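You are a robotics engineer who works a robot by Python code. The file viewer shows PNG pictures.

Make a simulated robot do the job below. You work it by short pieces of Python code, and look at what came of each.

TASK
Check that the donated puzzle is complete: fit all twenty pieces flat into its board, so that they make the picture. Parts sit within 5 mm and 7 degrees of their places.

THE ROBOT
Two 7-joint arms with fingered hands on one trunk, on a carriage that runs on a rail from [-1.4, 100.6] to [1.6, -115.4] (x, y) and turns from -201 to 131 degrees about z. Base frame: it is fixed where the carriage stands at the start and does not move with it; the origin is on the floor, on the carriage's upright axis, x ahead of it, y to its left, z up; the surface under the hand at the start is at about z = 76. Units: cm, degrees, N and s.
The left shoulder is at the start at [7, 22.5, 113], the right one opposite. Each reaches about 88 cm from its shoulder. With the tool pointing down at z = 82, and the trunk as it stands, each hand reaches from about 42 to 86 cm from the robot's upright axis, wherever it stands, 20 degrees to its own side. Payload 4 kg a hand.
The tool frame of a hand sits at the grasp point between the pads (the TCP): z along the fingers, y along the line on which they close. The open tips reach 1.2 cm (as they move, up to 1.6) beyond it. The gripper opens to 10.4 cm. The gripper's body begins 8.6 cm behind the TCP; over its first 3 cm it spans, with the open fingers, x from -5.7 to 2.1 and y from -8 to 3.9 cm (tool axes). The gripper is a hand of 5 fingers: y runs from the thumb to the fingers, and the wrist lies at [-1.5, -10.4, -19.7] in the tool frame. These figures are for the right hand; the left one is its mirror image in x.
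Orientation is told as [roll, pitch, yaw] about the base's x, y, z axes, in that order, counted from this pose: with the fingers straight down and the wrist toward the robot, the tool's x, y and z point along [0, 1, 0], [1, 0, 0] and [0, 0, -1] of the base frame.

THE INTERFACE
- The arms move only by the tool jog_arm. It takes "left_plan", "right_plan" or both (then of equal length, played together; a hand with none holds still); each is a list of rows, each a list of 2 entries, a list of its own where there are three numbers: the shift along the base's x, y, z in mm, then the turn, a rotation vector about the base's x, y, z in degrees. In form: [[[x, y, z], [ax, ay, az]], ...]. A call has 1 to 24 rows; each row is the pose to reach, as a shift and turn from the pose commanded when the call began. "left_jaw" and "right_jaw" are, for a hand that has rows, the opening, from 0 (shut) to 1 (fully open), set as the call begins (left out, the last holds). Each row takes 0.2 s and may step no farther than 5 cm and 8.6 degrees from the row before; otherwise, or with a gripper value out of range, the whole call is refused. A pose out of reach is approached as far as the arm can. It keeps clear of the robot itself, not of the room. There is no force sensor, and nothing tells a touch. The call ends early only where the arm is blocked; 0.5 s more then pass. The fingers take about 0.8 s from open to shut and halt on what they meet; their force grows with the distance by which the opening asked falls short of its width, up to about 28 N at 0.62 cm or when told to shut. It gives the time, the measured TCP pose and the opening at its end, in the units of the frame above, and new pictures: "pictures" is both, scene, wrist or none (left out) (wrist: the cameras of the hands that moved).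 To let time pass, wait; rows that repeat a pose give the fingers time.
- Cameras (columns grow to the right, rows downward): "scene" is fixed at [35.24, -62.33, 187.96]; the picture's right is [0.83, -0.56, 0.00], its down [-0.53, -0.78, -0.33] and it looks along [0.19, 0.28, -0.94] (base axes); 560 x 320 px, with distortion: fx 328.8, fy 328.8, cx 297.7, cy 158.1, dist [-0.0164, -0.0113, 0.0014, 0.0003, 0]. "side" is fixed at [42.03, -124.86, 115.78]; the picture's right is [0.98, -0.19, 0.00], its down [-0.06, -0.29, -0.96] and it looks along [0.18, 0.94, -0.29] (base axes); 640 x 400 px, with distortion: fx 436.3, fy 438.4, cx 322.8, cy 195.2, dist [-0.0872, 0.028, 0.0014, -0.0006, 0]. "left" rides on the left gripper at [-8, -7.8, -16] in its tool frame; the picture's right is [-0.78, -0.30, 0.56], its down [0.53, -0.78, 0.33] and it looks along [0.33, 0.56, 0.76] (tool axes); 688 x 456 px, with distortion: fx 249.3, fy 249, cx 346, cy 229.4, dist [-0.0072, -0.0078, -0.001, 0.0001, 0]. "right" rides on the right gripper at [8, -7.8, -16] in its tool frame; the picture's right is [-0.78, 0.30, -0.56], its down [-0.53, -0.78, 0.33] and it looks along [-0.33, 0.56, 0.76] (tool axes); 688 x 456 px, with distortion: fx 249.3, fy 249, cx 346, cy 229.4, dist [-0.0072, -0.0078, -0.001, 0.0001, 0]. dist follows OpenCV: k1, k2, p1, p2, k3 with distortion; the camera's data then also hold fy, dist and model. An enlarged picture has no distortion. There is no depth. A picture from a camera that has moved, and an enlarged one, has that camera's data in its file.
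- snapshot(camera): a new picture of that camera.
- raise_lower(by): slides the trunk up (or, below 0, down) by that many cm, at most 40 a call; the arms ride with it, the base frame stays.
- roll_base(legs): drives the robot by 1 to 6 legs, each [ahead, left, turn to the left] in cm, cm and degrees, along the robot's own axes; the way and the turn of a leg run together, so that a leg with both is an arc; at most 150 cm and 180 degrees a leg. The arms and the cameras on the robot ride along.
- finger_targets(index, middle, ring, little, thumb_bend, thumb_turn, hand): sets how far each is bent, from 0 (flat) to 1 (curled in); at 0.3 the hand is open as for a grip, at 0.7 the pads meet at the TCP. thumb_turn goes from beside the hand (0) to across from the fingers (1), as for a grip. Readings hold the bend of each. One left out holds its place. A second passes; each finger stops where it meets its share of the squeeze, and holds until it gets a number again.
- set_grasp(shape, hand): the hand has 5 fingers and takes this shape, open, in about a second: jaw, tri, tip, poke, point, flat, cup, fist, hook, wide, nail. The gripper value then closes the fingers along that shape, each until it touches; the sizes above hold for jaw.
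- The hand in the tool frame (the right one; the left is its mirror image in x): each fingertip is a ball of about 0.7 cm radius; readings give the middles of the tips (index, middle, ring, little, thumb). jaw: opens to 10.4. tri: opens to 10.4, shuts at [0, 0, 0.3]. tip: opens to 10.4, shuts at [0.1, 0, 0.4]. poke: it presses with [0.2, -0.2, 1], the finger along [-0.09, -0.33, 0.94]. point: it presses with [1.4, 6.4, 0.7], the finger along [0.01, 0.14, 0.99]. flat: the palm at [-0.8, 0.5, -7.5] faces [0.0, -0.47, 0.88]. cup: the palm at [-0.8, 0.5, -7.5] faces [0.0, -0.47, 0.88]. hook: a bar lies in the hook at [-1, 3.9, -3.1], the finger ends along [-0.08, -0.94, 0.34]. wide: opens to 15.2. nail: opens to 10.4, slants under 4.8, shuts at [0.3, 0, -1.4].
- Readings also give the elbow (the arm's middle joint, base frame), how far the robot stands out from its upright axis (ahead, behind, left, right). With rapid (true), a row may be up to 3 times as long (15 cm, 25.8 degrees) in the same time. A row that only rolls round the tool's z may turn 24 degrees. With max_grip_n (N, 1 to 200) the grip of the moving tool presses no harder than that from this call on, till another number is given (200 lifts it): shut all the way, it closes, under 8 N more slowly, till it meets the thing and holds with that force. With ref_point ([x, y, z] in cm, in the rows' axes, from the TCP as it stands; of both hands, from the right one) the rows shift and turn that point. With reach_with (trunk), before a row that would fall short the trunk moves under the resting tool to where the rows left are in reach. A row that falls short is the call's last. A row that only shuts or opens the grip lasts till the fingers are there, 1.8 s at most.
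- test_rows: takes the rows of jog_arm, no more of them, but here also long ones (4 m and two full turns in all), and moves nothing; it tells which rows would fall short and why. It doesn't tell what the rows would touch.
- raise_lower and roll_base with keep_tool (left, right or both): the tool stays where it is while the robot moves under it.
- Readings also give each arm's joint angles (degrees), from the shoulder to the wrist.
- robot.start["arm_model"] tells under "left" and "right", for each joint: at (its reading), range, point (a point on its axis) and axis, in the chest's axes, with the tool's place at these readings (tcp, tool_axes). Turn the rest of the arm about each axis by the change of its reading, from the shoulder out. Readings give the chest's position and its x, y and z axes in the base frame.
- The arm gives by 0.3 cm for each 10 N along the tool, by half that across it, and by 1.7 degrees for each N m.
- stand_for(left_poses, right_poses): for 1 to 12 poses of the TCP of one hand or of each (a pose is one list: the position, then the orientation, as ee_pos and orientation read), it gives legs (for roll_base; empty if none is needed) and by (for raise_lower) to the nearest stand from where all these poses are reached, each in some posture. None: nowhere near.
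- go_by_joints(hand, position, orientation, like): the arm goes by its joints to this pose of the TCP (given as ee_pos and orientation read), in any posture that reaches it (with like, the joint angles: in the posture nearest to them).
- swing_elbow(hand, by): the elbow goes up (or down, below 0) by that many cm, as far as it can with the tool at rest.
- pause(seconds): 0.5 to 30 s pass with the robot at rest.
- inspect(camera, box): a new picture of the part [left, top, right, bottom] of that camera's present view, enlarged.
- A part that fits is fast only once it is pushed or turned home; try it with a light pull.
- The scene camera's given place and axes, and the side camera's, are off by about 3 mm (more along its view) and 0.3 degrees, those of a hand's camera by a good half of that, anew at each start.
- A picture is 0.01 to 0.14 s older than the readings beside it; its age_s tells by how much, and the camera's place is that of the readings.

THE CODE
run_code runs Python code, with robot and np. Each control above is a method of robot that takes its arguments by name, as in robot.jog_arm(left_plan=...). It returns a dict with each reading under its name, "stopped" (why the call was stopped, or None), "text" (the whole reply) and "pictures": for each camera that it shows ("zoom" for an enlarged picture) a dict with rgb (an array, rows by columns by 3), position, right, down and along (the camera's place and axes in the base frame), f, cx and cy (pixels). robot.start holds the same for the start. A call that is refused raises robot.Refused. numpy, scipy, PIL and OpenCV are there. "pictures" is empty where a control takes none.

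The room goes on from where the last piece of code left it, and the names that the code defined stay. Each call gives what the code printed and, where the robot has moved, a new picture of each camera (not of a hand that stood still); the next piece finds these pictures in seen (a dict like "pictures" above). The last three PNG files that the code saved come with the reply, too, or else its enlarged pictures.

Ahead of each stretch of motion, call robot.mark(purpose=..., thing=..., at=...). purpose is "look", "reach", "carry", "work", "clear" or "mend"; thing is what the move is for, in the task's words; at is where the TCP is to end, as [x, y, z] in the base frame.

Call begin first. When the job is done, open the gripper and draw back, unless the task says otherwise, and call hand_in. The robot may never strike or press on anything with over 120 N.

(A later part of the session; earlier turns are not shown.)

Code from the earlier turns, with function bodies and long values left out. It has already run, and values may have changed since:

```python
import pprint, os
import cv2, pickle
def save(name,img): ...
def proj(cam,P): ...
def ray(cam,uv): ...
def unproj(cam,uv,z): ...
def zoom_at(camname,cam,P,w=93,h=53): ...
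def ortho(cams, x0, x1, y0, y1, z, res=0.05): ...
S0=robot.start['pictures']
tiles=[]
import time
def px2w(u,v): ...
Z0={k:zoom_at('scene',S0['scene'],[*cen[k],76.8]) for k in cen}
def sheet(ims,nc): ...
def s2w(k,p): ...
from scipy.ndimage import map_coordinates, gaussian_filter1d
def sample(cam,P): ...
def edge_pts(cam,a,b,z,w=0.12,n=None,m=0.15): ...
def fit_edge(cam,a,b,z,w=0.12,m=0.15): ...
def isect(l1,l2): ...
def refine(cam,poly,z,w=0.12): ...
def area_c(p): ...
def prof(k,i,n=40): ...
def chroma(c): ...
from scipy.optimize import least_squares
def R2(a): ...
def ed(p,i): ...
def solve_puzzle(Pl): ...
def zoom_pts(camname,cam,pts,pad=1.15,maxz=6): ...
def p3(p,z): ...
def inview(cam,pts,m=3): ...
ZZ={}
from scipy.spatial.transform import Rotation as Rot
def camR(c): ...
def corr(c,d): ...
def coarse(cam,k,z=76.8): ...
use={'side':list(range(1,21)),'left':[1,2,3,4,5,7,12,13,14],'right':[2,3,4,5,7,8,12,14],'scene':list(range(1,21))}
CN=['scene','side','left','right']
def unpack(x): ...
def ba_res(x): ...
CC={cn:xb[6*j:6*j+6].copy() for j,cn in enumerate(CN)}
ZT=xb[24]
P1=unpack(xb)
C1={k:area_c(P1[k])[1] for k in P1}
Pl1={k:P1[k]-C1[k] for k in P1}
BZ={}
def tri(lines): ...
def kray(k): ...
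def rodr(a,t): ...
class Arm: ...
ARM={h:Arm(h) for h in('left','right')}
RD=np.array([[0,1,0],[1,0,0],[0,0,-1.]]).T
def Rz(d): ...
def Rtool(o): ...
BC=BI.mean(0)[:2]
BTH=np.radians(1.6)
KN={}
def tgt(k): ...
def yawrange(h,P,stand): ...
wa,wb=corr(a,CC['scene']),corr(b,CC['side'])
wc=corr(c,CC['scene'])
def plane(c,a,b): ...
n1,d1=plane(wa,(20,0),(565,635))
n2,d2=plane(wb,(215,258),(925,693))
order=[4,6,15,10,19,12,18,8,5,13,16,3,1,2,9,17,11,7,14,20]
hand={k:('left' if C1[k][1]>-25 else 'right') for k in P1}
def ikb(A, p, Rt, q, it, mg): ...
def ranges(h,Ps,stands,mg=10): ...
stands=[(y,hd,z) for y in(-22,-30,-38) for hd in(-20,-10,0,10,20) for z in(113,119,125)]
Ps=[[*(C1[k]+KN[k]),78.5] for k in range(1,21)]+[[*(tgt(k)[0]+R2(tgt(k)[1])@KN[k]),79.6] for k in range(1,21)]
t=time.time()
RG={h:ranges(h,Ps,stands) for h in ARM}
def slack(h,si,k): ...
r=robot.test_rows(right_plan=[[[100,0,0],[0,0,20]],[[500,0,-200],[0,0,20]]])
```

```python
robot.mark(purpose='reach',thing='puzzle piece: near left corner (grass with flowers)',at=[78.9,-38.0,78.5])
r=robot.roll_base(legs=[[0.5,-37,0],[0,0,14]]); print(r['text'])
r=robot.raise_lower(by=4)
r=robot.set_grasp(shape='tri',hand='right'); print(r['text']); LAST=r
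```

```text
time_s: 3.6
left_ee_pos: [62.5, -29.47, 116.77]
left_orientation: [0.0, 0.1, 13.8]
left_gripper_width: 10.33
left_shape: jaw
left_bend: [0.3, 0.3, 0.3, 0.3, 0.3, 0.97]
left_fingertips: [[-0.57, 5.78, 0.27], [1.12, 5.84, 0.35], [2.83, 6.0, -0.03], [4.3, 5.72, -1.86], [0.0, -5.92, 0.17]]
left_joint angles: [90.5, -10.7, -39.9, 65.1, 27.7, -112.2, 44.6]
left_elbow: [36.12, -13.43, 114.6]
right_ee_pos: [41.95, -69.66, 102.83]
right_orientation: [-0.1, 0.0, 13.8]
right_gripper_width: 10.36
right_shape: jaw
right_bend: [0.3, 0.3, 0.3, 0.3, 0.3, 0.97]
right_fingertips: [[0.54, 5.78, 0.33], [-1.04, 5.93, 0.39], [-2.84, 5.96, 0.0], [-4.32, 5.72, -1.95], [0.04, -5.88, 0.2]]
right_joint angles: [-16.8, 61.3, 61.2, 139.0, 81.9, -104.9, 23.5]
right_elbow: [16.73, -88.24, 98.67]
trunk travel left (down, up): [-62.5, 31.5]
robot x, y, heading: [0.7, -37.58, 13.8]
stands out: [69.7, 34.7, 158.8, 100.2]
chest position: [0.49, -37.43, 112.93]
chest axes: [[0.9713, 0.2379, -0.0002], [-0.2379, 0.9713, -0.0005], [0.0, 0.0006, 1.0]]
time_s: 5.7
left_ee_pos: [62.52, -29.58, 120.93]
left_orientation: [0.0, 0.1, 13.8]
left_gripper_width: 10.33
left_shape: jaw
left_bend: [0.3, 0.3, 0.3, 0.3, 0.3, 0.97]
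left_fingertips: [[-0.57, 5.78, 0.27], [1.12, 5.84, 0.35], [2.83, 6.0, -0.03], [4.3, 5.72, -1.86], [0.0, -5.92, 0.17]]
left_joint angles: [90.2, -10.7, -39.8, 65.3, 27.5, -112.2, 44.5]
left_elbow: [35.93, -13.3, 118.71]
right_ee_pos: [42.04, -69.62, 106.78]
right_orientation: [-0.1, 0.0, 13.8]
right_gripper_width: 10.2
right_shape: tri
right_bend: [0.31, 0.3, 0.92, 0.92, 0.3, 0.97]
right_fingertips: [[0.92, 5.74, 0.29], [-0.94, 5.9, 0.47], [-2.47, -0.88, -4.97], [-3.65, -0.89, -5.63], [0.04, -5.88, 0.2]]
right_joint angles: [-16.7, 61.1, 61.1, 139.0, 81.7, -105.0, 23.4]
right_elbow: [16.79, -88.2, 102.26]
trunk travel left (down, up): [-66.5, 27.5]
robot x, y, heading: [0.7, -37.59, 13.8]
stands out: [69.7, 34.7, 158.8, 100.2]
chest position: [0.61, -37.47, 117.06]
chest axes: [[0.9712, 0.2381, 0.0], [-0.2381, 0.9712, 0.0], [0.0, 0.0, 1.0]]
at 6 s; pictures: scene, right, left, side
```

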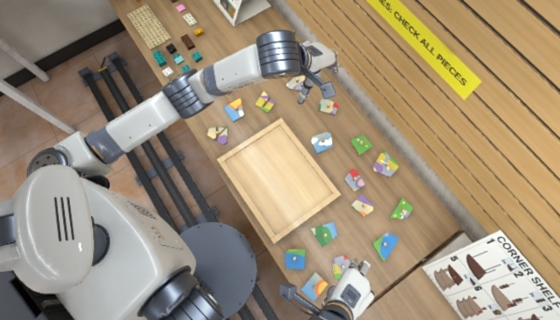

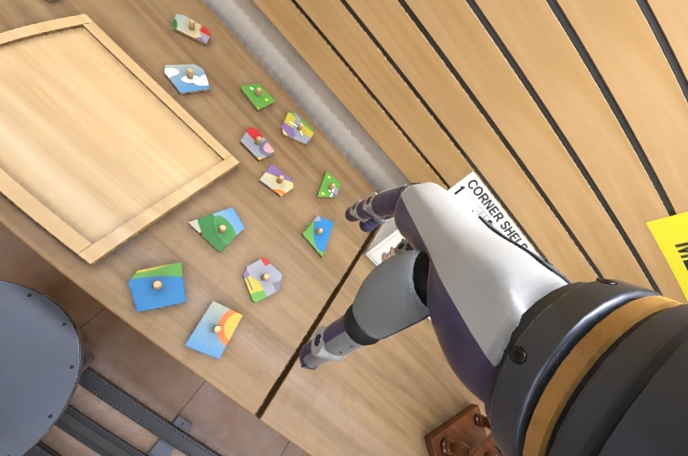

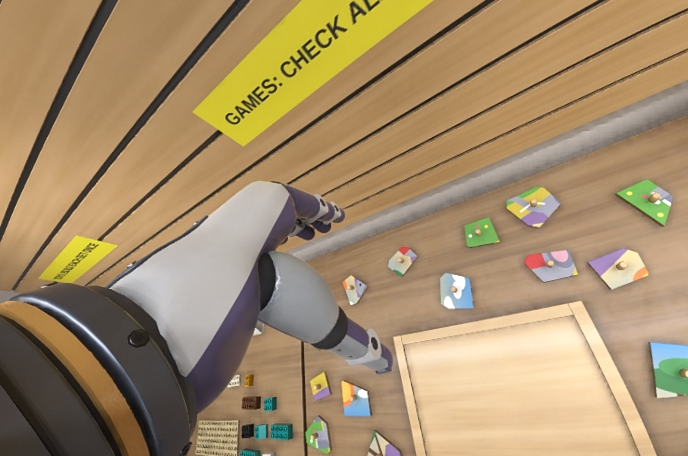

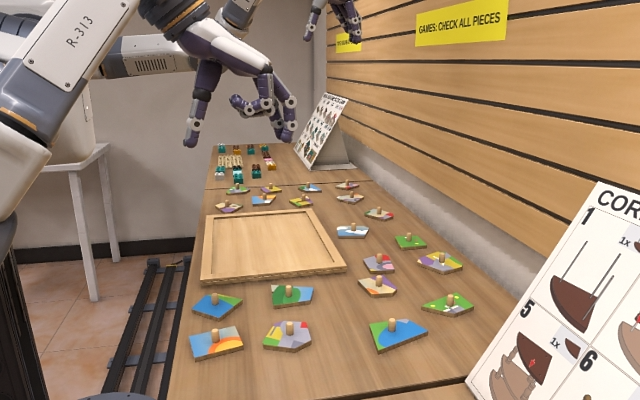

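```python
lib=r'''
TH=0.8; ZFLOOR=77.16; ZRIM=77.66
def H4(R,t):
    M=np.eye(4); M[:3,:3]=R; M[:3,3]=t; return M
def flat(c,th,z): return H4(Rz(np.degrees(th)),[c[0],c[1],z])
def ap(M,P): return np.asarray(P)@M[:3,:3].T+M[:3,3]
def inv(M): return np.linalg.inv(M)
def dH(d): return H4(Rot.from_rotvec(np.radians(d[3:6])).as_matrix(),d[:3])
def logH(M): return np.r_[M[:3,3],np.degrees(Rot.from_matrix(M[:3,:3]).as_rotvec())]
def camH(c): return H4(camR(c),c['position'])
def setH(c,M):
    o=dict(c); o['position']=M[:3,3].copy(); o['right'],o['down'],o['along']=M[:3,:3].T.copy(); return o
def yawof(M): return np.degrees(np.arctan2(M[1,0],M[0,0]))
def wrap(a): return (a+180)%360-180
def samp(im,uv):
    s=uv.shape[:-1]; u=uv.reshape(-1,s[-1],2).astype(np.float32)
    return cv2.remap(im,u[...,0],u[...,1],cv2.INTER_LINEAR,borderMode=cv2.BORDER_REPLICATE).reshape(s+(3,))
def fim(c):
    if 'fim' not in c: c['fim']=c['rgb'].astype(np.float32)
    return c['fim']
def texcol(k,Q):
    return samp(fim(TEX[k][0]),proj(TEX[k][0],ap(TEX[k][1],p3(Q,0))))
def chro(c): return c/np.maximum(c.sum(-1,keepdims=True),1)
def edge_samples(poly,step=0.15,m=0.2):
    I=[];Q=[];N=[];Tn=[]
    for i in range(len(poly)):
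        a,b=ed(poly,i); L=np.linalg.norm(b-a)
        if L<0.9: continue
        t=(b-a)/L
        for s in np.linspace(m,L-m,max(3,int(L/step))): I.append(i);Q.append(a+s*t);N.append([-t[1],t[0]]);Tn.append(t)
    return np.array(I),np.array(Q),np.array(N),np.array(Tn)
def find_edges(view,M,k,w=0.12):
    """view posed in the same frame as M. gives edge index, ray in camera axes, sample number"""
    if k=='board': I,Q,N,Tn=BS
    else: I,Q,N,Tn=edge_samples(SH[k])
    o=np.arange(-w-0.07,w+0.0701,0.008); im=fim(view); Hh,Ww=im.shape[:2]
    Pw=ap(M,p3(Q,0)); uv0=proj(view,Pw); ok=(uv0[:,0]>8)&(uv0[:,0]<Ww-8)&(uv0[:,1]>8)&(uv0[:,1]<Hh-8)&((Pw-view['position'])@view['along']>3)
    if ok.sum()<3: return np.zeros(0,int),np.zeros((0,3)),np.zeros(0,int)
    J=np.where(ok)[0]; I,Q,N,Tn=I[ok],Q[ok],N[ok],Tn[ok]
    c=np.mean([samp(im,proj(view,ap(M,p3(Q[:,None]+o[None,:,None]*N[:,None]+d*Tn[:,None],0)))) for d in(-0.06,-0.03,0,0.03,0.06)],0)
    pxs=np.median(np.linalg.norm(proj(view,ap(M,p3(Q+0.1*N,0)))-uv0[ok],axis=1))/0.1
    sig=max(0.016,0.8/pxs)/0.008
    g=np.linalg.norm(gaussian_filter1d(c,sig,axis=1,order=1,mode='nearest'),axis=-1)*sig*2.5
    gw=g*(np.abs(o)<=w); gm=gw.max(1)
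    pk=np.zeros_like(g,bool); pk[:,1:-1]=(g[:,1:-1]>=g[:,:-2])&(g[:,1:-1]>g[:,2:])
    pk&=(gw>0.6*gm[:,None]); has=pk.any(1); i=pk.argmax(1).clip(1,len(o)-2); ar=np.arange(len(i))
    den=g[ar,i-1]-2*g[ar,i]+g[ar,i+1]; off=o[i]+0.008*0.5*(g[ar,i-1]-g[ar,i+1])/np.where(np.abs(den)<1e-9,-1e-9,den)
    good=has&(g[ar,i]>18)
    ci=samp(im,proj(view,ap(M,p3((Q+(off-0.13)[:,None]*N)[None],0))))[0]
    if k=='board':
        ch=chro(ci); good&=(ch[:,0]-ch[:,2]>0.07)&(ci.sum(1)>330)&(ch[:,0]>ch[:,1])&(ch[:,1]>ch[:,2]+0.03)
    else:
        ct=texcol(k,(Q-0.13*N)[None])[0]; rat=ci.sum(1)/ct.sum(1)
        good&=(np.abs(chro(ci)-chro(ct)).sum(1)<0.11)&(rat>0.5)&(rat<1.6)
    Pe=ap(M,p3(Q+off[:,None]*N,0)); d=(Pe-view['position'])@camR(view); d/=np.linalg.norm(d,axis=1)[:,None]
    return I[good],d[good],J[good]
def lines_of(k):
    if k=='board': return BL
    p=SH[k]; t=np.roll(p,-1,0)-p; t/=np.linalg.norm(t,axis=1)[:,None]; n=np.c_[-t[:,1],t[:,0]]
    return np.c_[n,(n*p).sum(1)]
def edge_res(Mc,M,L,I,d):
    A=inv(M)@Mc; o=A[:3,3]; dd=d@A[:3,:3].T; Q=o[:2]+dd[:,:2]*(-o[2]/dd[:,2])[:,None]
    return (Q*L[I,:2]).sum(1)-L[I,2]
def mk_board(ho=(13.995,18.005),hi=(12.04,16.025)):
    L=[];I=[];Q=[];N=[];Tn=[]
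    for h,sg in((ho,1),(hi,-1)):
        for ax in(0,1):
            for s in(1,-1):
                n=np.zeros(2); n[ax]=s*sg; t=np.zeros(2); t[1-ax]=1; L.append([*n,h[ax]*sg])
                for u in np.arange(-h[1-ax]+0.4,h[1-ax]-0.3,0.3):
                    q=np.zeros(2); q[ax]=s*h[ax]; q[1-ax]=u; I.append(len(L)-1);Q.append(q);N.append(n);Tn.append(t)
    return np.array(L),(np.array(I),np.array(Q),np.array(N),np.array(Tn))
BL,BS=mk_board()
def coarse_xy(view,M,k,rng=0.7,res=0.04):
    """shift of M in its own plane that matches the texture best"""
    n=int(5.6/res); m=int(rng/res); g=np.arange(-n-m,n+m+1)*res; X,Y=np.meshgrid(g,g,indexing='ij'); Q=np.stack([X,Y],-1)
    b=samp(fim(view),proj(view,ap(M,p3(Q,0)))); Qa=Q[m:-m,m:-m]; a=texcol(k,Qa)
    L=lines_of(k); dist=(Qa@L[:,:2].T-L[:,2]).max(-1)
    mask=(dist<0.2)&(np.linalg.norm(Qa-KN[k],axis=-1)>1.5)
    ca,cb=chro(a),chro(b); ii,jj=np.where(mask); ii,jj=ii[::3],jj[::3]; A=ca[ii,jj]; best=None
    def cost(u,v): return np.minimum(np.abs(cb[ii+u,jj+v]-A).sum(1),0.12).mean()
    cs=[(cost(u,v),u,v) for u in range(0,2*m+1,2) for v in range(0,2*m+1,2)]; _,u0,v0=min(cs)
    cs=[(cost(u,v),u,v) for u in range(max(0,u0-1),min(2*m,u0+1)+1) for v in range(max(0,v0-1),min(2*m,v0+1)+1)]; c,u,v=min(cs)
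    return M@H4(np.eye(3),[(u-m)*res,(v-m)*res,0])
def fit_piece(views,M0,k,sig=(1,1,1e-3,1e-3,1e-3,10),ws=(0.3,0.18,0.1,0.07),Mp=None,bias=None):
    M=M0.copy(); L=lines_of(k); sig=np.array(sig,float); Mp=M0 if Mp is None else Mp
    for w in ws:
        ob=[(camH(v),)+find_edges(v,M,k,w) for v in views]
        def f(d):
            Mn=Mp@dH(d*sig); r=[edge_res(o[0],Mn,L,o[1],o[2])-(bias[o[3]] if bias is not None else 0) for o in ob]; r=np.concatenate(r)
            sc=max(0.015,w/6); r=np.sign(r)*sc*np.sqrt(np.log1p((r/sc)**2))
            return np.r_[r/0.04,d]
        s=least_squares(f,logH(inv(Mp)@M)/sig,method='lm'); M=Mp@dH(s.x*sig)
    r=np.concatenate([edge_res(o[0],M,L,o[1],o[2])-(bias[o[3]] if bias is not None else 0) for o in ob])
    sd=np.sqrt(np.diag(np.linalg.inv(s.jac.T@s.jac)))*sig
    return M,dict(n=len(r),inl=int((np.abs(r)<0.035).sum()),tot=len(edge_samples(SH[k])[0])*len(views),mad=float(np.median(np.abs(r))) if len(r) else 9,sd=sd,ob=ob,r=r)
def tile(cn,full,Mc,pts,pad=1.1):
    return setH(zoom_pts(cn,setH(full,Mc),pts,pad),Mc)
def outline(M,k,grow=1.0): return ap(M,p3(SH[k]*grow,0))
def draw(view,items,scale=1.0):
    im=cv2.resize(view['rgb'],None,fx=scale,fy=scale,interpolation=cv2.INTER_CUBIC) if scale!=1 else view['rgb'].copy()
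    for P,col in items:
        if ((P-view['position'])@view['along']).min()<1: continue
        uv=((proj(view,P)+0.5)*scale-0.5); cv2.polylines(im,[np.round(uv*16).astype(np.int32)],True,col,1,cv2.LINE_AA,4)
    return im
'''
open('lib1.py','w').write(lib); exec(lib)
SH={k:Pl1[k].copy() for k in P1}
POSE={k:flat(C1[k],0,ZT) for k in P1}
TEX={k:(corr(Z0[k],CC['scene']),POSE[k].copy()) for k in P1}
MB=flat(BC,BTH,ZRIM)
FR=[]   # frames: camera name, nominal pose, observations
def board_tiles(cn,full,Mc,MB):
    v=setH(full,Mc); P=ap(MB,p3(BS[1],0)); uv=proj(v,P); Hh,Ww=full['rgb'].shape[:2]; out=[]
    ok=((P-v['position'])@v['along']>3); n=3 if cn in('left','right') else 5
    w,h=Ww//n,Hh//n
    for i in range(n):
        for j in range(n):
            m=ok&(uv[:,0]>i*w)&(uv[:,0]<i*w+w)&(uv[:,1]>j*h)&(uv[:,1]<j*h+h)
            if m.sum()>15: out.append(setH(robot.inspect(camera=cn,box=[i*w,j*h,i*w+w,j*h+h])['pictures']['zoom'],Mc))
    return out
def gather(cn,full,getter,ks,btiles):
    Mc=camH(full)@dH(CC[cn]); fr=dict(cn=cn,M=camH(full),ob=[])
    for k in ks:
        v=getter(k,Mc)
        if v is None: continue
        M,info=fit_piece([v],coarse_xy(v,POSE[k],k,0.4),k)
        d=logH(inv(POSE[k])@M); good=info['inl']>0.55*info['tot'] and np.abs(d[:2]).max()<0.4 and abs(d[5])<1
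        if cn in('left','right'): print(cn,k,d[[0,1,5]].round(2),info['inl'],info['n'],info['tot'],round(info['mad'],3),good)
        if good:
            o=info['ob'][0]; m=np.abs(info['r'])<0.06; fr['ob'].append((k,o[1][m],o[2][m]))
    for v in btiles(Mc):
        I,d,J=find_edges(v,MB,'board',0.2); fr['ob'].append(('board',I,d))
    FR.append(fr)
for cn in CN:
    gather(cn,S0[cn],lambda k,Mc:setH(ZZ[cn,k],Mc),use[cn],lambda Mc:[setH(BZ[cn,j],Mc) for j in range(4) if (cn,j) in BZ]+([setH(t,Mc) for t in tiles[:28]] if cn=='scene' else []))
def gather_now(cn,ks):
    full=robot.snapshot(camera=cn)['pictures'][cn]
    gather(cn,full,lambda k,Mc:tile(cn,full,Mc,outline(POSE[k],k,1.25)) if inview(setH(full,Mc),outline(POSE[k],k)) else None,ks,lambda Mc:board_tiles(cn,full,Mc,MB))
for cn in('left','right'): gather_now(cn,range(1,21))
save('dummy.png',np.zeros((8,8,3),np.uint8))
```

```text
left 1 [0.01 0.   0.01] 139 139 143 0.004 True
left 2 [-0.    0.    0.02] 161 161 162 0.004 True
left 3 [-0.    0.01  0.  ] 126 150 151 0.003 True
left 4 [ 0.  0. -0.] 150 150 150 0.005 True
left 5 [ 0.    0.   -0.09] 175 178 180 0.007 True
left 7 [-0.  0.  0.] 162 168 168 0.002 True
left 12 [ 0.   -0.   -0.01] 157 162 162 0.003 True
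left 13 [0.01 0.01 0.03] 138 140 140 0.003 True
left 14 [-0.   -0.   -0.05] 171 172 173 0.002 True
right 2 [-0.    0.   -0.08] 153 159 162 0.004 True
right 3 [ 0.   -0.   -0.07] 146 149 151 0.007 True
right 4 [-0.03  0.01  0.05] 113 150 150 0.006 True
right 5 [ 0.01  0.   -0.08] 172 180 180 0.008 True
right 7 [ 0.01 -0.01 -0.07] 168 168 168 0.003 True
right 8 [-0.01 -0.    0.04] 139 141 147 0.006 True
right 12 [ 0.01  0.   -0.05] 151 157 162 0.003 True
right 14 [-0.  0.  0.] 172 172 173 0.005 True
left 1 [ 0.4 -0.4  0. ] 0 0 143 9 False
left 2 [-0.1  -0.01  0.15] 161 162 162 0.008 True
left 3 [-0.07  0.03  0.33] 134 149 151 0.01 True
left 4 [-0.05  0.05  0.12] 150 150 150 0.012 True
left 5 [-0.01  0.06  0.17] 173 179 180 0.01 True
left 6 [-0.01  0.09 -0.01] 154 155 155 0.007 True
left 7 [-0.05  0.01  0.14] 164 168 168 0.011 True
left 8 [0.01 0.05 0.12] 106 146 147 0.01 True
left 9 [0.01 0.05 0.22] 139 140 140 0.006 True
left 11 [-0.33  0.39  0.46] 2 3 158 0.019 False
left 12 [0.41 0.39 2.13] 3 3 162 0.014 False
left 13 [-0.09 -0.12  0.13] 138 140 140 0.006 True
left 14 [-0.06 -0.11  0.09] 173 173 173 0.008 True
right 3 [ 0.27  0.04 -0.32] 141 144 151 0.008 True
right 4 [ 0.19 -0.01 -0.11] 150 150 150 0.007 True
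right 5 [ 0.15 -0.05 -0.2 ] 173 180 180 0.007 True
right 6 [ 0.06 -0.04 -0.16] 155 155 155 0.004 True
right 7 [ 0.21  0.03 -0.25] 168 168 168 0.008 True
right 8 [ 0.17  0.   -0.23] 138 145 147 0.004 True
right 9 [ 0.11 -0.   -0.2 ] 140 140 140 0.004 True
right 10 [ 0.04 -0.01 -0.18] 176 177 177 0.01 True
right 17 [ 0.12  0.04 -0.15] 123 163 168 0.012 True
right 18 [ 0.04  0.03 -0.16] 144 146 146 0.009 True
right 19 [ 0.04  0.08 -0.28] 142 157 157 0.006 True
right 20 [ 0.03  0.07 -0.23] 161 161 162 0.007 True
at 6 s; pictures: dummy.png
```

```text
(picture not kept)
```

```python
lib=r'''
def summarise(fr):
    """two rays per edge and view"""
    if 'sm' in fr: return fr['sm']
    out=[]
    for k,I,d in fr['ob']:
        for i in np.unique(I):
            dd=d[I==i]
            if len(dd)<6: continue
            u=dd[:,:2]/dd[:,2:]; wt=np.ones(len(u))
            for _ in range(8):
                c=(u*wt[:,None]).sum(0)/wt.sum(); vt=np.linalg.svd((u-c)*np.sqrt(wt)[:,None],full_matrices=False)[2]
                r=(u-c)@vt[1]; wt=1/(1+(r/max(np.median(np.abs(r))*2.5,3e-5))**2)**2
            s=((u-c)@vt[0])[wt>0.25]
            if len(s)<6 or len(s)<0.5*len(u): continue
            for p in np.percentile(s,[15,85]): out.append((k,i,np.r_[c+p*vt[0],1],min(1,np.sqrt(len(s)/20))))
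    fr['sm']=out; return out
def bundle(shapes=True):
    global ZT,MB,BL,BS,ZRIM
    nv=sum(len(SH[k]) for k in SH); off={};n=0
    for k in SH: off[k]=n; n+=len(SH[k])
    V0=np.concatenate([ap(POSE0[k],p3(SH[k],0))[:,:2] for k in SH]); nf=len(FR); D=[]
    for fr in FR:
        sm=summarise(fr); a=[o for o in sm if o[0]!='board']; b=[o for o in sm if o[0]=='board']
        D.append((np.array([[off[o[0]]+o[1],off[o[0]]+(o[1]+1)%len(SH[o[0]])] for o in a],int).reshape(-1,2),np.array([o[2] for o in a]).reshape(-1,3),np.array([o[3] for o in a]),np.array([o[1] for o in b],int),np.array([o[2] for o in b]).reshape(-1,3),np.array([o[3] for o in b])))
    def un(x): return x[:24].reshape(4,6),x[24],x[25:29],x[29:33],x[33:33+6*nf].reshape(nf,6),(x[33+6*nf:].reshape(-1,2) if shapes else V0)
    def cams(x):
        cc,zt,b,hh,fd,VV=un(x); o=[]
        for fr,d in zip(FR,fd):
            j=CN.index(fr['cn']); Mn=fr['M']
            if j>=2: Mn=Mn@inv(MOUNT[fr['cn']])@dH(d)@MOUNT[fr['cn']]
            o.append(Mn@dH(cc[j]))
        return o
    def f(x):
        cc,zt,b,hh,fd,VV=un(x); r=[]; Mb=flat(b[:2],np.radians(b[2]),b[3]); L=BL.copy(); L[:,2]=[hh[0],hh[0],hh[1],hh[1],-hh[2],-hh[2],-hh[3],-hh[3]]
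        for fr,Mc,(ia,d,w,ib,db,wb) in zip(FR,cams(x),D):
            sg={'scene':0.02,'side':0.05}.get(fr['cn'],0.015)
            if len(ia):
                dd=d@Mc[:3,:3].T; Q=Mc[:2,3]+dd[:,:2]*((zt-Mc[2,3])/dd[:,2])[:,None]; a=VV[ia[:,0]]; t=VV[ia[:,1]]-a; t/=np.linalg.norm(t,axis=1)[:,None]
                r.append(w*((Q-a)[:,1]*t[:,0]-(Q-a)[:,0]*t[:,1])/sg)
            if len(ib): r.append(wb*edge_res(Mc,Mb,L,ib,db)/(sg*2))
        r=np.concatenate(r); r=np.sign(r)*1.5*np.sqrt(np.log1p((r/1.5)**2))
        pr=[(cc/(np.array([1,1,0.6,0.6])[:,None]*[0.25,0.25,0.4,0.25,0.25,0.25])).ravel(),(fd/np.array([0.05,0.05,0.05,0.06,0.06,0.06])).ravel()]
        if shapes: pr.append((VV-V0).ravel()/0.3)
        return np.concatenate([r]+pr)
    x0=np.r_[np.concatenate([CC[c] for c in CN]),ZT,MB[:2,3],yawof(MB),MB[2,3],BL[0,2],BL[2,2],-BL[4,2],-BL[6,2],np.concatenate([fr.get('d',np.zeros(6)) for fr in FR]),V0.ravel() if shapes else []]
    s=least_squares(f,x0,max_nfev=12,x_scale='jac'); cc,zt,b,hh,fd,VV=un(s.x); sd=np.sqrt(np.diag(np.linalg.inv(s.jac.T@s.jac)))
    for j,c in enumerate(CN): CC[c]=cc[j].copy()
    for fr,d in zip(FR,fd): fr['d']=d.copy()
    ZT=zt; MB=flat(b[:2],np.radians(b[2]),b[3]); ZRIM=b[3]; BL,BS=mk_board(hh[:2],hh[2:])
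    print('mounts',cc.round(3),'\nsd',sd[12:24].round(2),'\nZT %.3f'%zt,sd[24].round(3),'board',b.round(3),sd[25:29].round(3),hh.round(3),'rms',np.sqrt(np.mean(s.fun**2)).round(2)); print(fd[2:].round(2))
    return {k:VV[off[k]:off[k]+len(SH[k])] for k in SH}
'''
open('lib2.py','w').write(lib); exec(lib)
def toolH(r,h): return H4(Rtool(r[h+'_orientation']),r[h+'_ee_pos'])
MS={h:[inv(toolH(robot.start,h))@camH(S0[h]),inv(toolH(LAST,h))@[f for f in FR if f['cn']==h][-1]['M']] for h in ARM}
for h in MS: print(h,[logH(m).round(2) for m in MS[h]])
mir=np.diag([-1,1,1,1.])
mm=np.mean([logH(m) for m in MS['right']]+[logH(mir@m@mir) for m in MS['left']],0); print(mm)
MOUNT={'right':dH(mm),'left':mir@dH(mm)@mir}
POSE0={k:POSE[k].copy() for k in POSE}
t=time.time(); W=bundle(); print(time.time()-t)
def adopt(W):
    for k in W:
        c=area_c(W[k])[1]; SH[k]=W[k]-c; POSE0[k]=flat(c,0,ZT); POSE[k]=POSE0[k].copy(); TEX[k]=(corr(Z0[k],CC['scene']),POSE0[k].copy())
        o,d=kray(k); KN[k]=(o+d*(ZT+1.8-o[2])/d[2])[:2]-c
adopt(W); T1,gp=solve_puzzle(SH); print(sum(area_c(SH[k])[0] for k in SH))
```

```text
left [array([  -8.  ,   -7.66,  -16.17,  -38.5 ,  -38.6 , -143.6 ]), array([  -7.99,   -7.83,  -15.83,  -38.61,  -38.65, -143.65])]
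right [array([  7.93,  -7.89, -16.13, -38.53,  38.51, 143.42]), array([  7.95,  -7.8 , -16.14, -38.49,  38.5 , 143.78])]
[  7.96774117  -7.79552613 -16.0677287  -38.53307671  38.56596665
 143.61416189]
mounts [[-0.252 -0.262 -0.283 -0.181 -0.08   0.142]
 [-0.07   0.025  0.2    0.118 -0.018 -0.112]
 [ 0.156 -0.161  0.192 -0.038 -0.01   0.025]
 [-0.004  0.012 -0.153 -0.006 -0.019 -0.17 ]] 
sd [0.08 0.06 0.1  0.05 0.05 0.05 0.08 0.06 0.1  0.05 0.05 0.05] 
ZT 76.883 0.121 board [ 47.029 -31.668   1.606  77.641] [0.032 0.031 0.044 0.121] [14.017 18.013 12.078 16.071] rms 0.43
[[ 0.01 -0.02  0.06 -0.02 -0.01 -0.06]
 [ 0.01  0.03 -0.04  0.02  0.02  0.08]
 [-0.03  0.04 -0.05  0.03  0.03  0.05]
 [-0.   -0.03  0.03 -0.01 -0.03 -0.1 ]]
5.688040018081665
rms 0.011307556191056924 max 0.03672333712393687 gap,hx,hy [ 0.07470491 11.92577646 15.91027355]
-744.8509076541957
at 6 s; pictures: none, as the robot has not moved
```

```python
lib=r'''
YAW={h:LAST[h+'_orientation'][2] for h in ARM}
def now(h): return toolH(LAST,h)
def tyaw(M,near):
    R=M[:3,:3]@RD.T; y=np.degrees(np.arctan2(R[1,0]-R[0,1],R[0,0]+R[1,1])); return near+wrap(y-near)
def TP(p,yaw): return H4(Rz(yaw)@RD,p)
def bez(a,b,c,n=30):
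    t=np.linspace(0,1,n)[:,None]; return (1-t)**2*a+2*t*(1-t)*b+t*t*c
def dense(M0,y0,M1,y1,zc=None,up=0,down=0,via=(),rad=7):
    p0,p1=M0[:3,3],M1[:3,3]; K=[p0]
    if up>0: K+=[np.r_[p0[:2],max(zc,p0[2]+up)]]
    K+=[np.array(v,float) for v in via]
    if down>0: K+=[np.r_[p1[:2],max(zc,p1[2]+down)]]
    K+=[p1]; P=[K[0][None]]; i0=0
    for j in range(1,len(K)-1):
        a,b,c=K[j-1],K[j],K[j+1]; la,lc=np.linalg.norm(a-b),np.linalg.norm(c-b)
        ra=(la-up) if (j==1 and up>0) else min(rad,la*0.45); rc=(lc-down) if (j==len(K)-2 and down>0) else min(rad,lc*0.45)
        s=b+(a-b)/max(la,1e-9)*ra; e=b+(c-b)/max(lc,1e-9)*rc
        P+=[np.linspace(P[-1][-1],s,40),bez(s,b,e,40)]
    P+=[np.linspace(P[-1][-1],K[-1],40)]; P=np.concatenate(P)
    s=np.r_[0,np.cumsum(np.linalg.norm(np.diff(P,axis=0),axis=1)+1e-7)]; ss=np.linspace(0,s[-1],800); P=np.stack([np.interp(ss,s,P[:,i]) for i in range(3)],1)
    a=min(up,s[-1]*0.3); b=s[-1]-min(down,s[-1]*0.3); u=np.clip((ss-a)/(b-a),0,1)
    t0=Rot.from_matrix(Rz(-y0)@M0[:3,:3]@RD.T).as_rotvec(); t1=Rot.from_matrix(Rz(-y1)@M1[:3,:3]@RD.T).as_rotvec()
    return dict(P=P,yaw=y0+(y1-y0)*u,tilt=t0+(t1-t0)*u[:,None],ss=ss,M0=M0,y1=y1)
def timing(D,v=4.2,w=8.3,acc=1.3,aw=4.0,vend=0.5):
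    ds=np.diff(D['ss']); dy=np.abs(np.diff(D['yaw']))+np.degrees(np.linalg.norm(np.diff(D['tilt'],axis=0),axis=1)); sm=(D['ss'][1:]+D['ss'][:-1])/2; cy=np.cumsum(dy)-dy/2
    vv=np.minimum(v,np.minimum(np.sqrt(vend**2+2*acc*sm),np.sqrt((vend*0.5)**2+1.2*acc*(D['ss'][-1]-sm))))
    ww=np.minimum(w,np.sqrt(4+2*aw*np.minimum(cy,dy.sum()-cy).clip(0)))
    return np.r_[0,np.cumsum(np.maximum(ds/vv,dy/ww))]
def poses(D,tt,n):
    t=np.linspace(0,tt[-1],n+1)[1:]; it=lambda a:np.interp(t,tt,a)
    P=np.stack([it(D['P'][:,i]) for i in range(3)],1); Y=it(D['yaw']); Tl=np.stack([it(D['tilt'][:,i]) for i in range(3)],1)
    return [H4(Rz(y)@Rot.from_rotvec(tl).as_matrix()@RD,p) for p,y,tl in zip(P,Y,Tl)]
def rows(Ms,M0): return [[((M[:3,3]-M0[:3,3])*10).round(3).tolist(),np.degrees(Rot.from_matrix(M[:3,:3]@M0[:3,:3].T).as_rotvec()).round(3).tolist()] for M in Ms]
def jog(**kw):
    global LAST
    r=robot.jog_arm(**kw); LAST=r
    for h in ARM: YAW[h]=tyaw(now(h),YAW[h])
    if r['stopped']: print('STOPPED',r['stopped']); print(r['text']); raise RuntimeError('stopped')
    return r
def play(Ds,jaw={},**kw):
    tts={h:timing(D) for h,D in Ds.items()}; n=max(1,int(np.ceil(max(t[-1] for t in tts.values()))))
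    Ms={h:poses(Ds[h],tts[h],n) for h in Ds}; base={h:Ds[h]['M0'] for h in Ds}
    nc=int(np.ceil(n/24)); cuts=[0]+[n-24*j for j in range(nc-1,-1,-1)]
    for a,b in zip(cuts[:-1],cuts[1:]):
        args={h+'_plan':rows(Ms[h][a:b],base[h]) for h in Ds}
        if a==0: args.update({h+'_jaw':j for h,j in jaw.items()}); args.update(kw)
        for h in Ds: YAW[h]=np.interp(tts[h][-1]*b/n,tts[h],Ds[h]['yaw']); base[h]=Ms[h][b-1]
        r=jog(**args)
        for h in Ds:
            e=logH(inv(Ms[h][b-1])@now(h))
            if np.linalg.norm(e[:3])>0.6 or np.linalg.norm(e[3:])>2.5: print(r['text']); raise RuntimeError('off target %s'%e.round(2))
    return n
def to(h,M1,y1,**kw): return dense(now(h),YAW[h],M1,y1,**kw)
def status(h): 
    print(h,LAST[h+'_ee_pos'],LAST[h+'_orientation'],'w',LAST[h+'_gripper_width'],'q',LAST[h+'_joint angles'],'elb',LAST[h+'_elbow'],'chest',LAST['chest position'],'t',LAST['time_s'])
GZ=1.45   # TCP over the top of the piece
def nominal(k): return MB@flat(T1[k][:2],T1[k][2],ZT+1.09-MB[2,3])
def knob(M,k,z=GZ): return ap(M,[KN[k][0],KN[k][1],z])
def dry(h,k,y0,rot=None):
    rot=wrap(yawof(nominal(k))-yawof(POSE[k])) if rot is None else rot; a=knob(POSE[k],k); b=knob(nominal(k),k); M0=now(h); U=np.array([0,0,1.])
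    c=M0[:3,3]; Ms=[TP(c+(a+6*U-c)*u,YAW[h]+(y0-YAW[h])*u) for u in np.linspace(0,1,5)[1:]]+[TP(a,y0)]+[TP(a+(b-a)*u+6*U,y0+rot*u) for u in np.linspace(0,1,7)]+[TP(b,y0+rot)]
    r=robot.test_rows(**{h+'_plan':rows(Ms,M0)}); return r['text'].split('\n')[0]
'''
open('lib3.py','w').write(lib); exec(lib)
for y in(-40,-20,0,20,40): print(4,y,dry('right',4,y,181)[:260])
for y in(-150,-130,-110,-90): print(15,y,dry('left',15,y)[:260])
```

```text
4 -40 right hand would fall short: row 3, 4, 5, 6, 7, 8, 9, 10, 11, 12, 13 (row 3: joint 1, 2 at its end (1 is at the shoulder); short by 2.6 cm and 3.0 degrees; another posture of the arm reaches the last pose; with reach_with the robot looks for a place from which
4 -20 every row is in reach
4 0 every row is in reach
4 20 right hand would fall short: row 12, 13 (row 12: joint 6, 7 at its end (1 is at the shoulder); short by 2.3 cm and 95.0 degrees; another posture of the arm reaches the last pose; with reach_with the robot looks for a place from which the rows are in reach)
4 40 right hand would fall short: row 12, 13 (row 12: joint 6, 7 at its end (1 is at the shoulder); short by 1.8 cm and 76.0 degrees; another posture of the arm reaches the last pose; with reach_with the robot looks for a place from which the rows are in reach)
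15 -150 every row is in reach
15 -130 every row is in reach
15 -110 every row is in reach
15 -90 every row is in reach
at 6 s; pictures: scene, side
```

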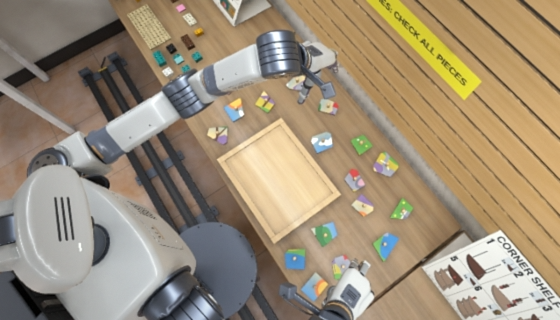

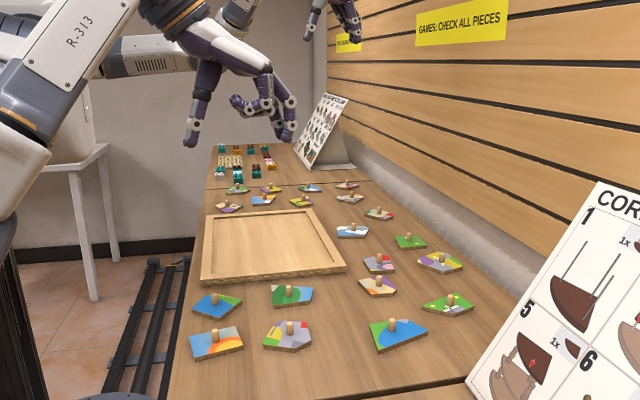

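```python
LAST=robot.set_grasp(shape='tri',hand='left')
U=np.array([0,0,1.]); OPEN=0.27
robot.mark(purpose='reach',thing='puzzle piece: near left corner (grass with flowers)',at=knob(POSE[4],4).round(1).tolist())
n=play({'right':to('right',TP(knob(POSE[4],4)+3*U,-10),-10,zc=90,down=2),'left':to('left',TP(knob(POSE[15],15)+3*U,-120),-120,zc=92,down=2)},jaw={'left':OPEN,'right':OPEN})
print(n,knob(POSE[4],4),knob(POSE[15],15)); print(LAST['text'])
```

```text
21 [ 78.90523876 -38.0274159   78.33269285] [40.75260614 12.00604283 78.33269285]
time_s: 12.2
left_ee_pos: [40.78, 11.89, 81.04]
left_orientation: [0.0, 0.1, -120.2]
left_gripper_width: 2.59
left_shape: tri
left_bend: [0.59, 0.59, 0.95, 0.96, 0.61, 1.0]
left_fingertips: [[-0.75, 2.18, 0.43], [0.87, 2.14, 0.4], [2.48, -0.69, -5.55], [3.65, -0.87, -6.17], [0.05, -2.21, 0.24]]
left_joint angles: [54.0, 47.6, -52.8, 60.8, 95.4, -108.0, -123.9]
left_elbow: [15.6, 14.13, 103.99]
right_ee_pos: [78.88, -37.97, 81.22]
right_orientation: [-0.1, 0.4, -10.2]
right_gripper_width: 2.57
right_shape: tri
right_bend: [0.59, 0.59, 0.95, 0.96, 0.61, 1.0]
right_fingertips: [[0.82, 2.1, 0.38], [-0.94, 2.09, 0.38], [-2.44, -0.69, -5.57], [-3.57, -0.84, -6.21], [0.01, -2.12, 0.25]]
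right_joint angles: [58.6, 12.6, -48.2, 50.3, 16.7, -69.1, 53.5]
right_elbow: [42.72, -56.26, 101.09]
left joints allow a turn about the tool's z of: [60.0, -270.0]
right joints allow a turn about the tool's z of: [30.0, -70.0]
trunk travel left (down, up): [-66.5, 27.5]
robot x, y, heading: [0.7, -37.59, 13.8]
stands out: [81.4, 34.7, 158.8, 100.2]
chest position: [0.6, -37.46, 117.09]
chest axes: [[0.9712, 0.2381, 0.0001], [-0.2381, 0.9712, -0.0001], [-0.0001, 0.0, 1.0]]
at 12 s; pictures: scene, right, left, side
```

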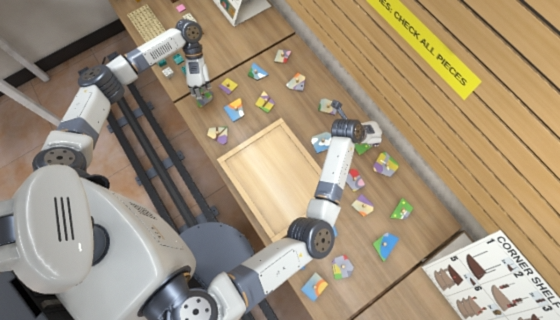

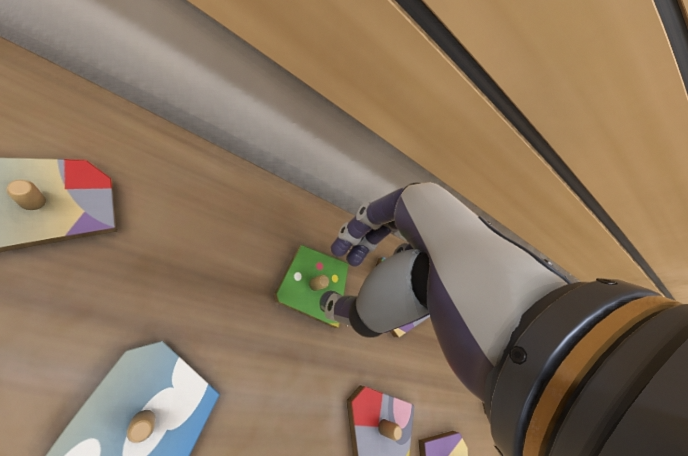

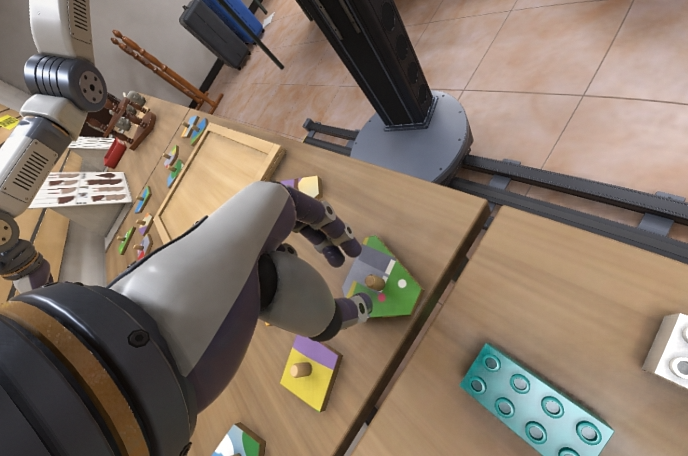

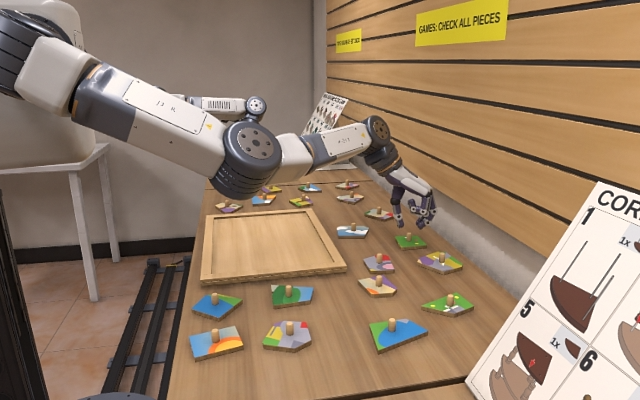

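```python
for cn in('left','right'): gather_now(cn,range(1,21))
W=bundle(); adopt(W); T1,gp=solve_puzzle(SH)
def circ(c,r,view):
    d=c-view['position']; d/=np.linalg.norm(d); a=np.cross(d,[0,0,1.]); a/=np.linalg.norm(a); b=np.cross(d,a); t=np.linspace(0,2*np.pi,30)[:,None]
    return c+r*(a*np.cos(t)+b*np.sin(t))
def kring(M,k,z,r=0.6):
    t=np.linspace(0,2*np.pi,30); return ap(M,np.c_[KN[k][0]+r*np.cos(t),KN[k][1]+r*np.sin(t),np.full(30,z)])
def wrist(h):
    full=robot.snapshot(camera=h)['pictures'][h]; return full,camH(full)@dH(CC[h]),camH(full)@inv(MOUNT[h])
FULL={c:S0[c] for c in('scene','side')}
def fixed_tile(cn,pts,pad=1.1): return tile(cn,FULL[cn],camH(FULL[cn])@dH(CC[cn]),pts,pad)
def overlay(v,M,k,Mt=None,h=None,extra=[]):
    it=[(outline(M,k),(255,0,255)),(kring(M,k,1.8,0.42),(255,0,255))]+extra
    if Mt is not None: it+=[(circ(p,0.7,v),(0,255,255)) for p in ap(Mt,np.array(LAST[h+'_fingertips'])[[0,1,4]])]
    return draw(v,it)
ims=[]
for h,k in(('right',4),('left',15)):
    full,Mc,Mt=wrist(h); v=tile(h,full,Mc,np.r_[outline(POSE[k],k,1.2),outline(POSE[k],k)+4*U]); ims.append(overlay(v,POSE[k],k,Mt,h))
    M,info=fit_piece([v],POSE[k],k); print(h,logH(inv(POSE[k])@M).round(2),ap(inv(Mt),knob(M,k)).round(2),info['inl'],info['tot'])
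    s=fixed_tile('side',np.r_[outline(POSE[k],k,1.2),outline(POSE[k],k)+4*U]); o=np.zeros_like(ims[-1]); m=overlay(s,POSE[k],k,Mt,h); o[:m.shape[0],:m.shape[1]]=m; ims.append(o)
save('v.png',sheet(ims,2))
```

```text
left 3 [-0.32  0.36  0.  ] 0 0 152 9 False
left 4 [-0.4  0.4  0. ] 0 0 149 9 False
left 5 [-0.34  0.34  3.51] 15 25 181 0.03 False
left 6 [-0.34  0.16 -0.01] 136 145 156 0.011 True
left 7 [-0.54 -0.46 -5.14] 9 11 168 0.009 False
left 8 [-0.36  0.08  0.  ] 81 106 147 0.012 True
left 9 [-0.35  0.1   0.08] 104 125 140 0.005 True
left 10 [-0.36  0.12 -0.02] 160 165 177 0.01 True
left 12 [-0.4 -0.4  0. ] 0 0 162 9 False
left 13 [-0.37  0.11 -0.12] 109 117 140 0.006 True
left 14 [ 0.39  0.08 -1.52] 1 1 174 0.0 False
left 15 [-0.34  0.12  0.69] 75 121 157 0.029 False
left 16 [-0.36  0.09  0.01] 71 72 163 0.002 False
left 17 [-0.34  0.07  0.24] 135 156 168 0.011 True
left 18 [-0.36  0.07  0.23] 115 123 146 0.014 True
left 19 [-0.33  0.06 -0.17] 81 137 157 0.016 False
left 20 [-0.35  0.06 -0.26] 146 147 162 0.01 True
right 4 [0.11 0.1  0.21] 132 132 149 0.007 True
right 5 [0.14 0.11 0.11] 47 48 181 0.001 False
right 6 [-0.4  0.4  0. ] 0 0 156 9 False
mounts [[-0.3   -0.254 -0.396 -0.186 -0.091  0.082]
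 [-0.025  0.045  0.094  0.114 -0.077 -0.127]
 [ 0.099 -0.058  0.186 -0.075 -0.031 -0.013]
 [-0.004  0.092 -0.215  0.014 -0.039 -0.216]] 
sd [0.07 0.05 0.09 0.04 0.04 0.04 0.07 0.05 0.09 0.05 0.04 0.05] 
ZT 76.830 0.116 board [ 46.957 -31.65    1.67   77.608] [0.025 0.025 0.036 0.116] [14.033 18.036 12.09  16.088] rms 0.52
[[-0.03 -0.03  0.04 -0.01 -0.02 -0.07]
 [ 0.02  0.03 -0.03  0.02  0.03  0.06]
 [-0.09  0.06 -0.07  0.02  0.02  0.04]
 [ 0.    0.01  0.04 -0.02 -0.03 -0.1 ]
 [ 0.11 -0.03  0.05  0.    0.02  0.01]
 [-0.03 -0.06 -0.01  0.   -0.01  0.01]]
rms 0.011931241141455612 max 0.041852257684376726 gap,hx,hy [ 0.07251721 11.94209361 15.93208651]
right [ 0.06  0.02 -0.    0.    0.    0.1 ] [-0.08 -0.06  2.93] 132 149
left [-0.07  0.04 -0.    0.    0.    0.71] [-0.29 -0.05  2.79] 75 157
at 12 s; pictures: v.png
```

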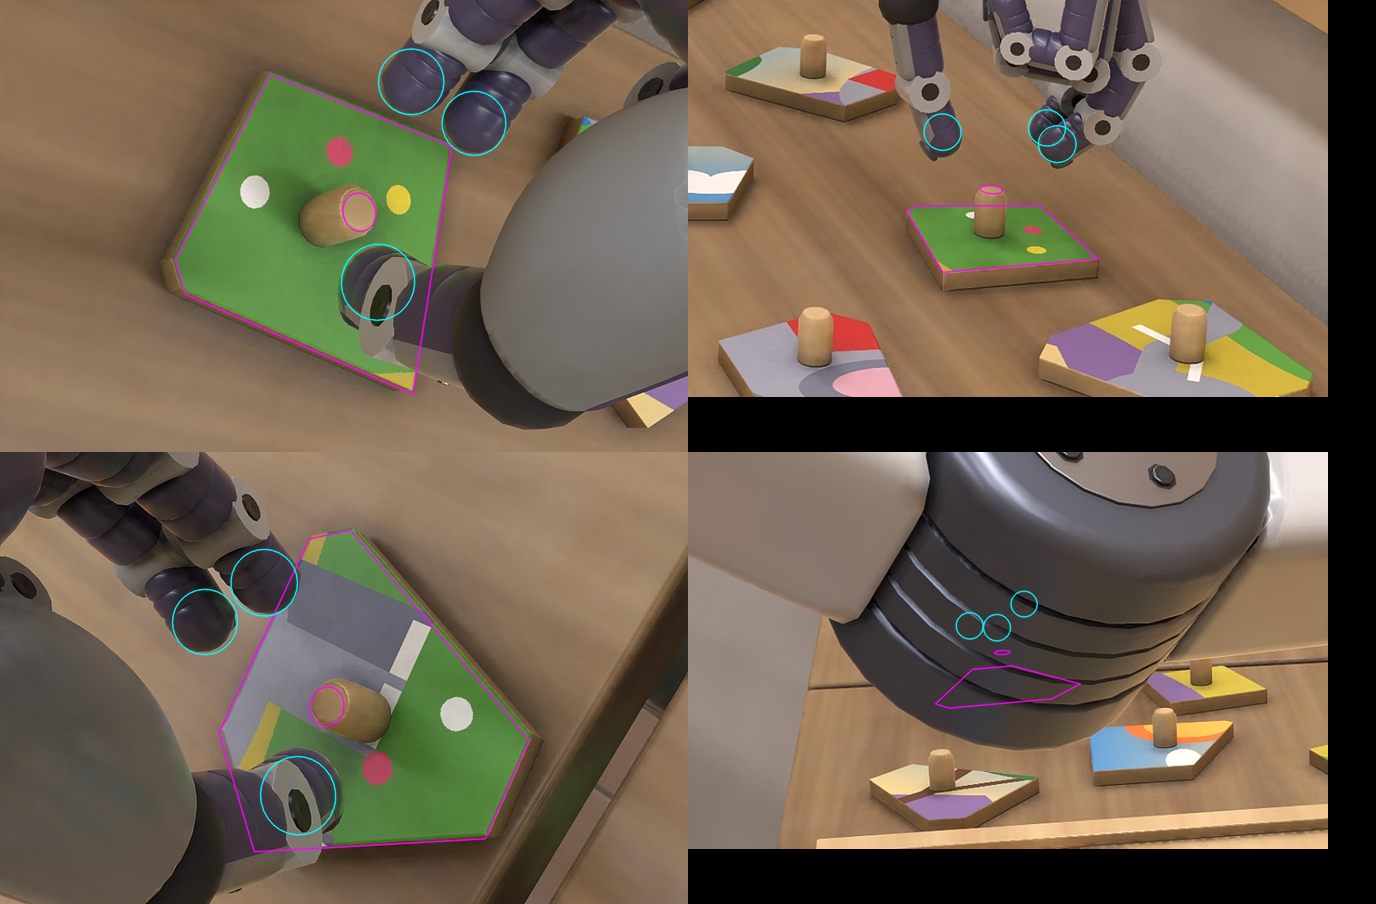

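```python
full,Mc,Mt=wrist('right')
tips=ap(Mt,np.array(LAST['right_fingertips'])[[0,1,4]])
s=fixed_tile('side',np.r_[tips,knob(POSE[4],4,0)[None]])
it=[(circ(p,0.7,s),(0,255,255)) for p in tips]+[(ap(Mt,np.array([[0,-3,z],[0,3,z]])),(255,255,0)) for z in(0,1.0,1.5)]+[(kring(POSE[4],4,z),(255,0,255)) for z in(0,1.5)]
im=draw(s,it,3); save('v.png',im[250:1000,500:1400])
```

```text
at 12 s; pictures: v.png
```

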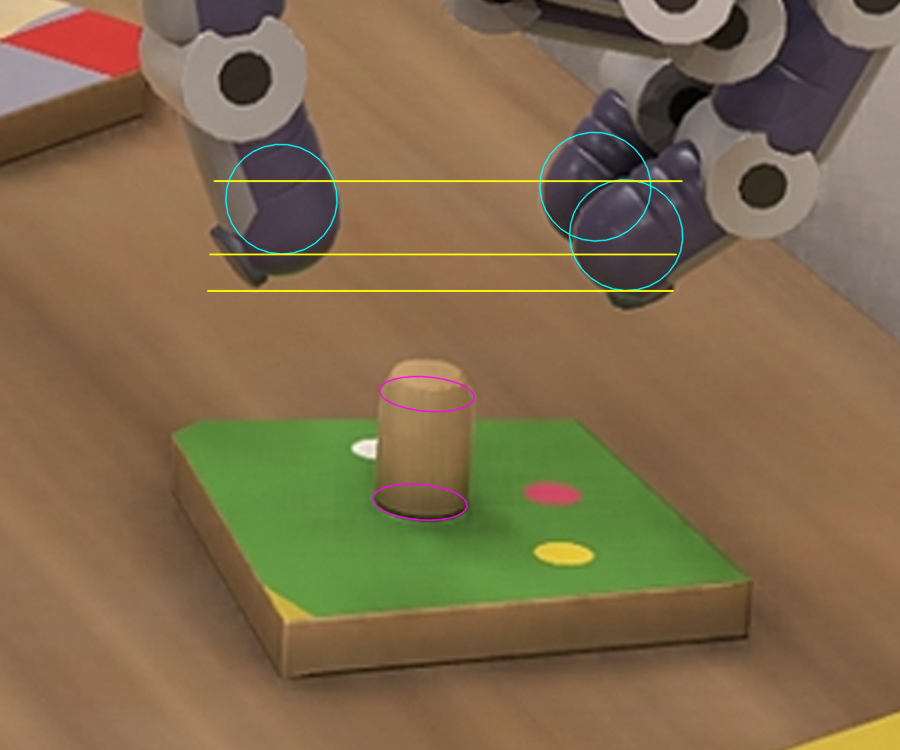

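```python
GZ=1.55
GP={'right':np.array([-0.04,0.12,0]),'left':np.array([0.04,0.12,0])}
def see_loose(h,k):
    full,Mc,Mt=wrist(h); v=tile(h,full,Mc,outline(POSE[k],k,1.3))
    M,info=fit_piece([v],coarse_xy(v,POSE[k],k,0.6),k)
    return M,info,Mt,v
def descend(h,k):
    M,info,Mt,v=see_loose(h,k); d=logH(inv(POSE[k])@M)
    assert info['inl']>40 and np.abs(d[:2]).max()<0.8,(info['inl'],d)
    y=round(YAW[h]); G=TP([0,0,0],y); G[:3,3]=knob(M,k,GZ)-G[:3,:3]@GP[h]
    play({h:dense(Mt,YAW[h],G,y)})
    M,info,Mt,v=see_loose(h,k); print('knob in tool',ap(inv(Mt),knob(M,k,GZ)).round(2),'inl',info['inl'],info['tot'],'mad %.3f'%info['mad'],'shift',d[[0,1,5]].round(2))
    return M,info,Mt,v
M,info,Mt,v=descend('right',4); status('right')
ims=[overlay(v,M,4,Mt,'right')]
def pad(m,ref):
    o=np.zeros_like(ref); hh=min(m.shape[0],ref.shape[0]); ww=min(m.shape[1],ref.shape[1]); o[:hh,:ww]=m[:hh,:ww]; return o
s=fixed_tile('side',outline(M,4,1.3)); ims.append(pad(s['rgb'],ims[0]))
e=ap(inv(Mt),knob(M,4,GZ))-GP['right']
if np.abs(e).max()<0.25:
    jog(right_plan=[[[0,0,0],[0,0,0]]],right_jaw=0,max_grip_n=8); status('right'); print(LAST['right_fingertips'])
    POSE[4]=M
    M2,info,Mt2,v=see_loose('right',4); print(logH(inv(M)@M2).round(2),info['inl'],info['mad'])
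    M3,info=fit_piece([v],M2,4,sig=(1,1,0.3,5,5,10)); print(logH(inv(M)@M3).round(2),info['inl'],info['mad'],info['sd'].round(2))
    ims.append(overlay(v,M2,4,Mt2,'right')); s=fixed_tile('side',outline(M,4,1.3)); ims.append(pad(s['rgb'],ims[0]))
save('v.png',sheet(ims,2))
```

```text
knob in tool [-0.01  0.15  0.04] inl 53 149 mad 0.017 shift [0.06 0.02 0.1 ]
right [78.75, -38.06, 78.42] [0.3, -0.4, -10.2] w 2.57 q [56.5, 12.1, -48.6, 48.7, 14.9, -65.6, 55.0] elb [41.85, -56.16, 99.77] chest [0.61, -37.47, 117.09] t 13.2
right [78.76, -38.08, 78.43] [0.3, -0.4, -10.2] w 0.13 q [56.5, 12.1, -48.6, 48.7, 14.9, -65.6, 55.0] elb [41.85, -56.16, 99.77] chest [0.62, -37.47, 117.09] t 14.6
[[0.89, 1.0, 0.37], [-0.86, 0.92, 0.43], [-2.49, -0.67, -5.69], [-3.59, -0.77, -6.21], [0.0, -0.81, 0.33]]
[ 0.12 -0.08  0.    0.   -0.   -0.  ] 66 0.021046363723232542
[ 0.15 -0.09 -0.02 -0.43  0.41 -0.74] 78 0.002855232275369657 [0.02 0.03 0.06 0.45 0.52 0.23]
at 15 s; pictures: scene, right, side, v.png
```

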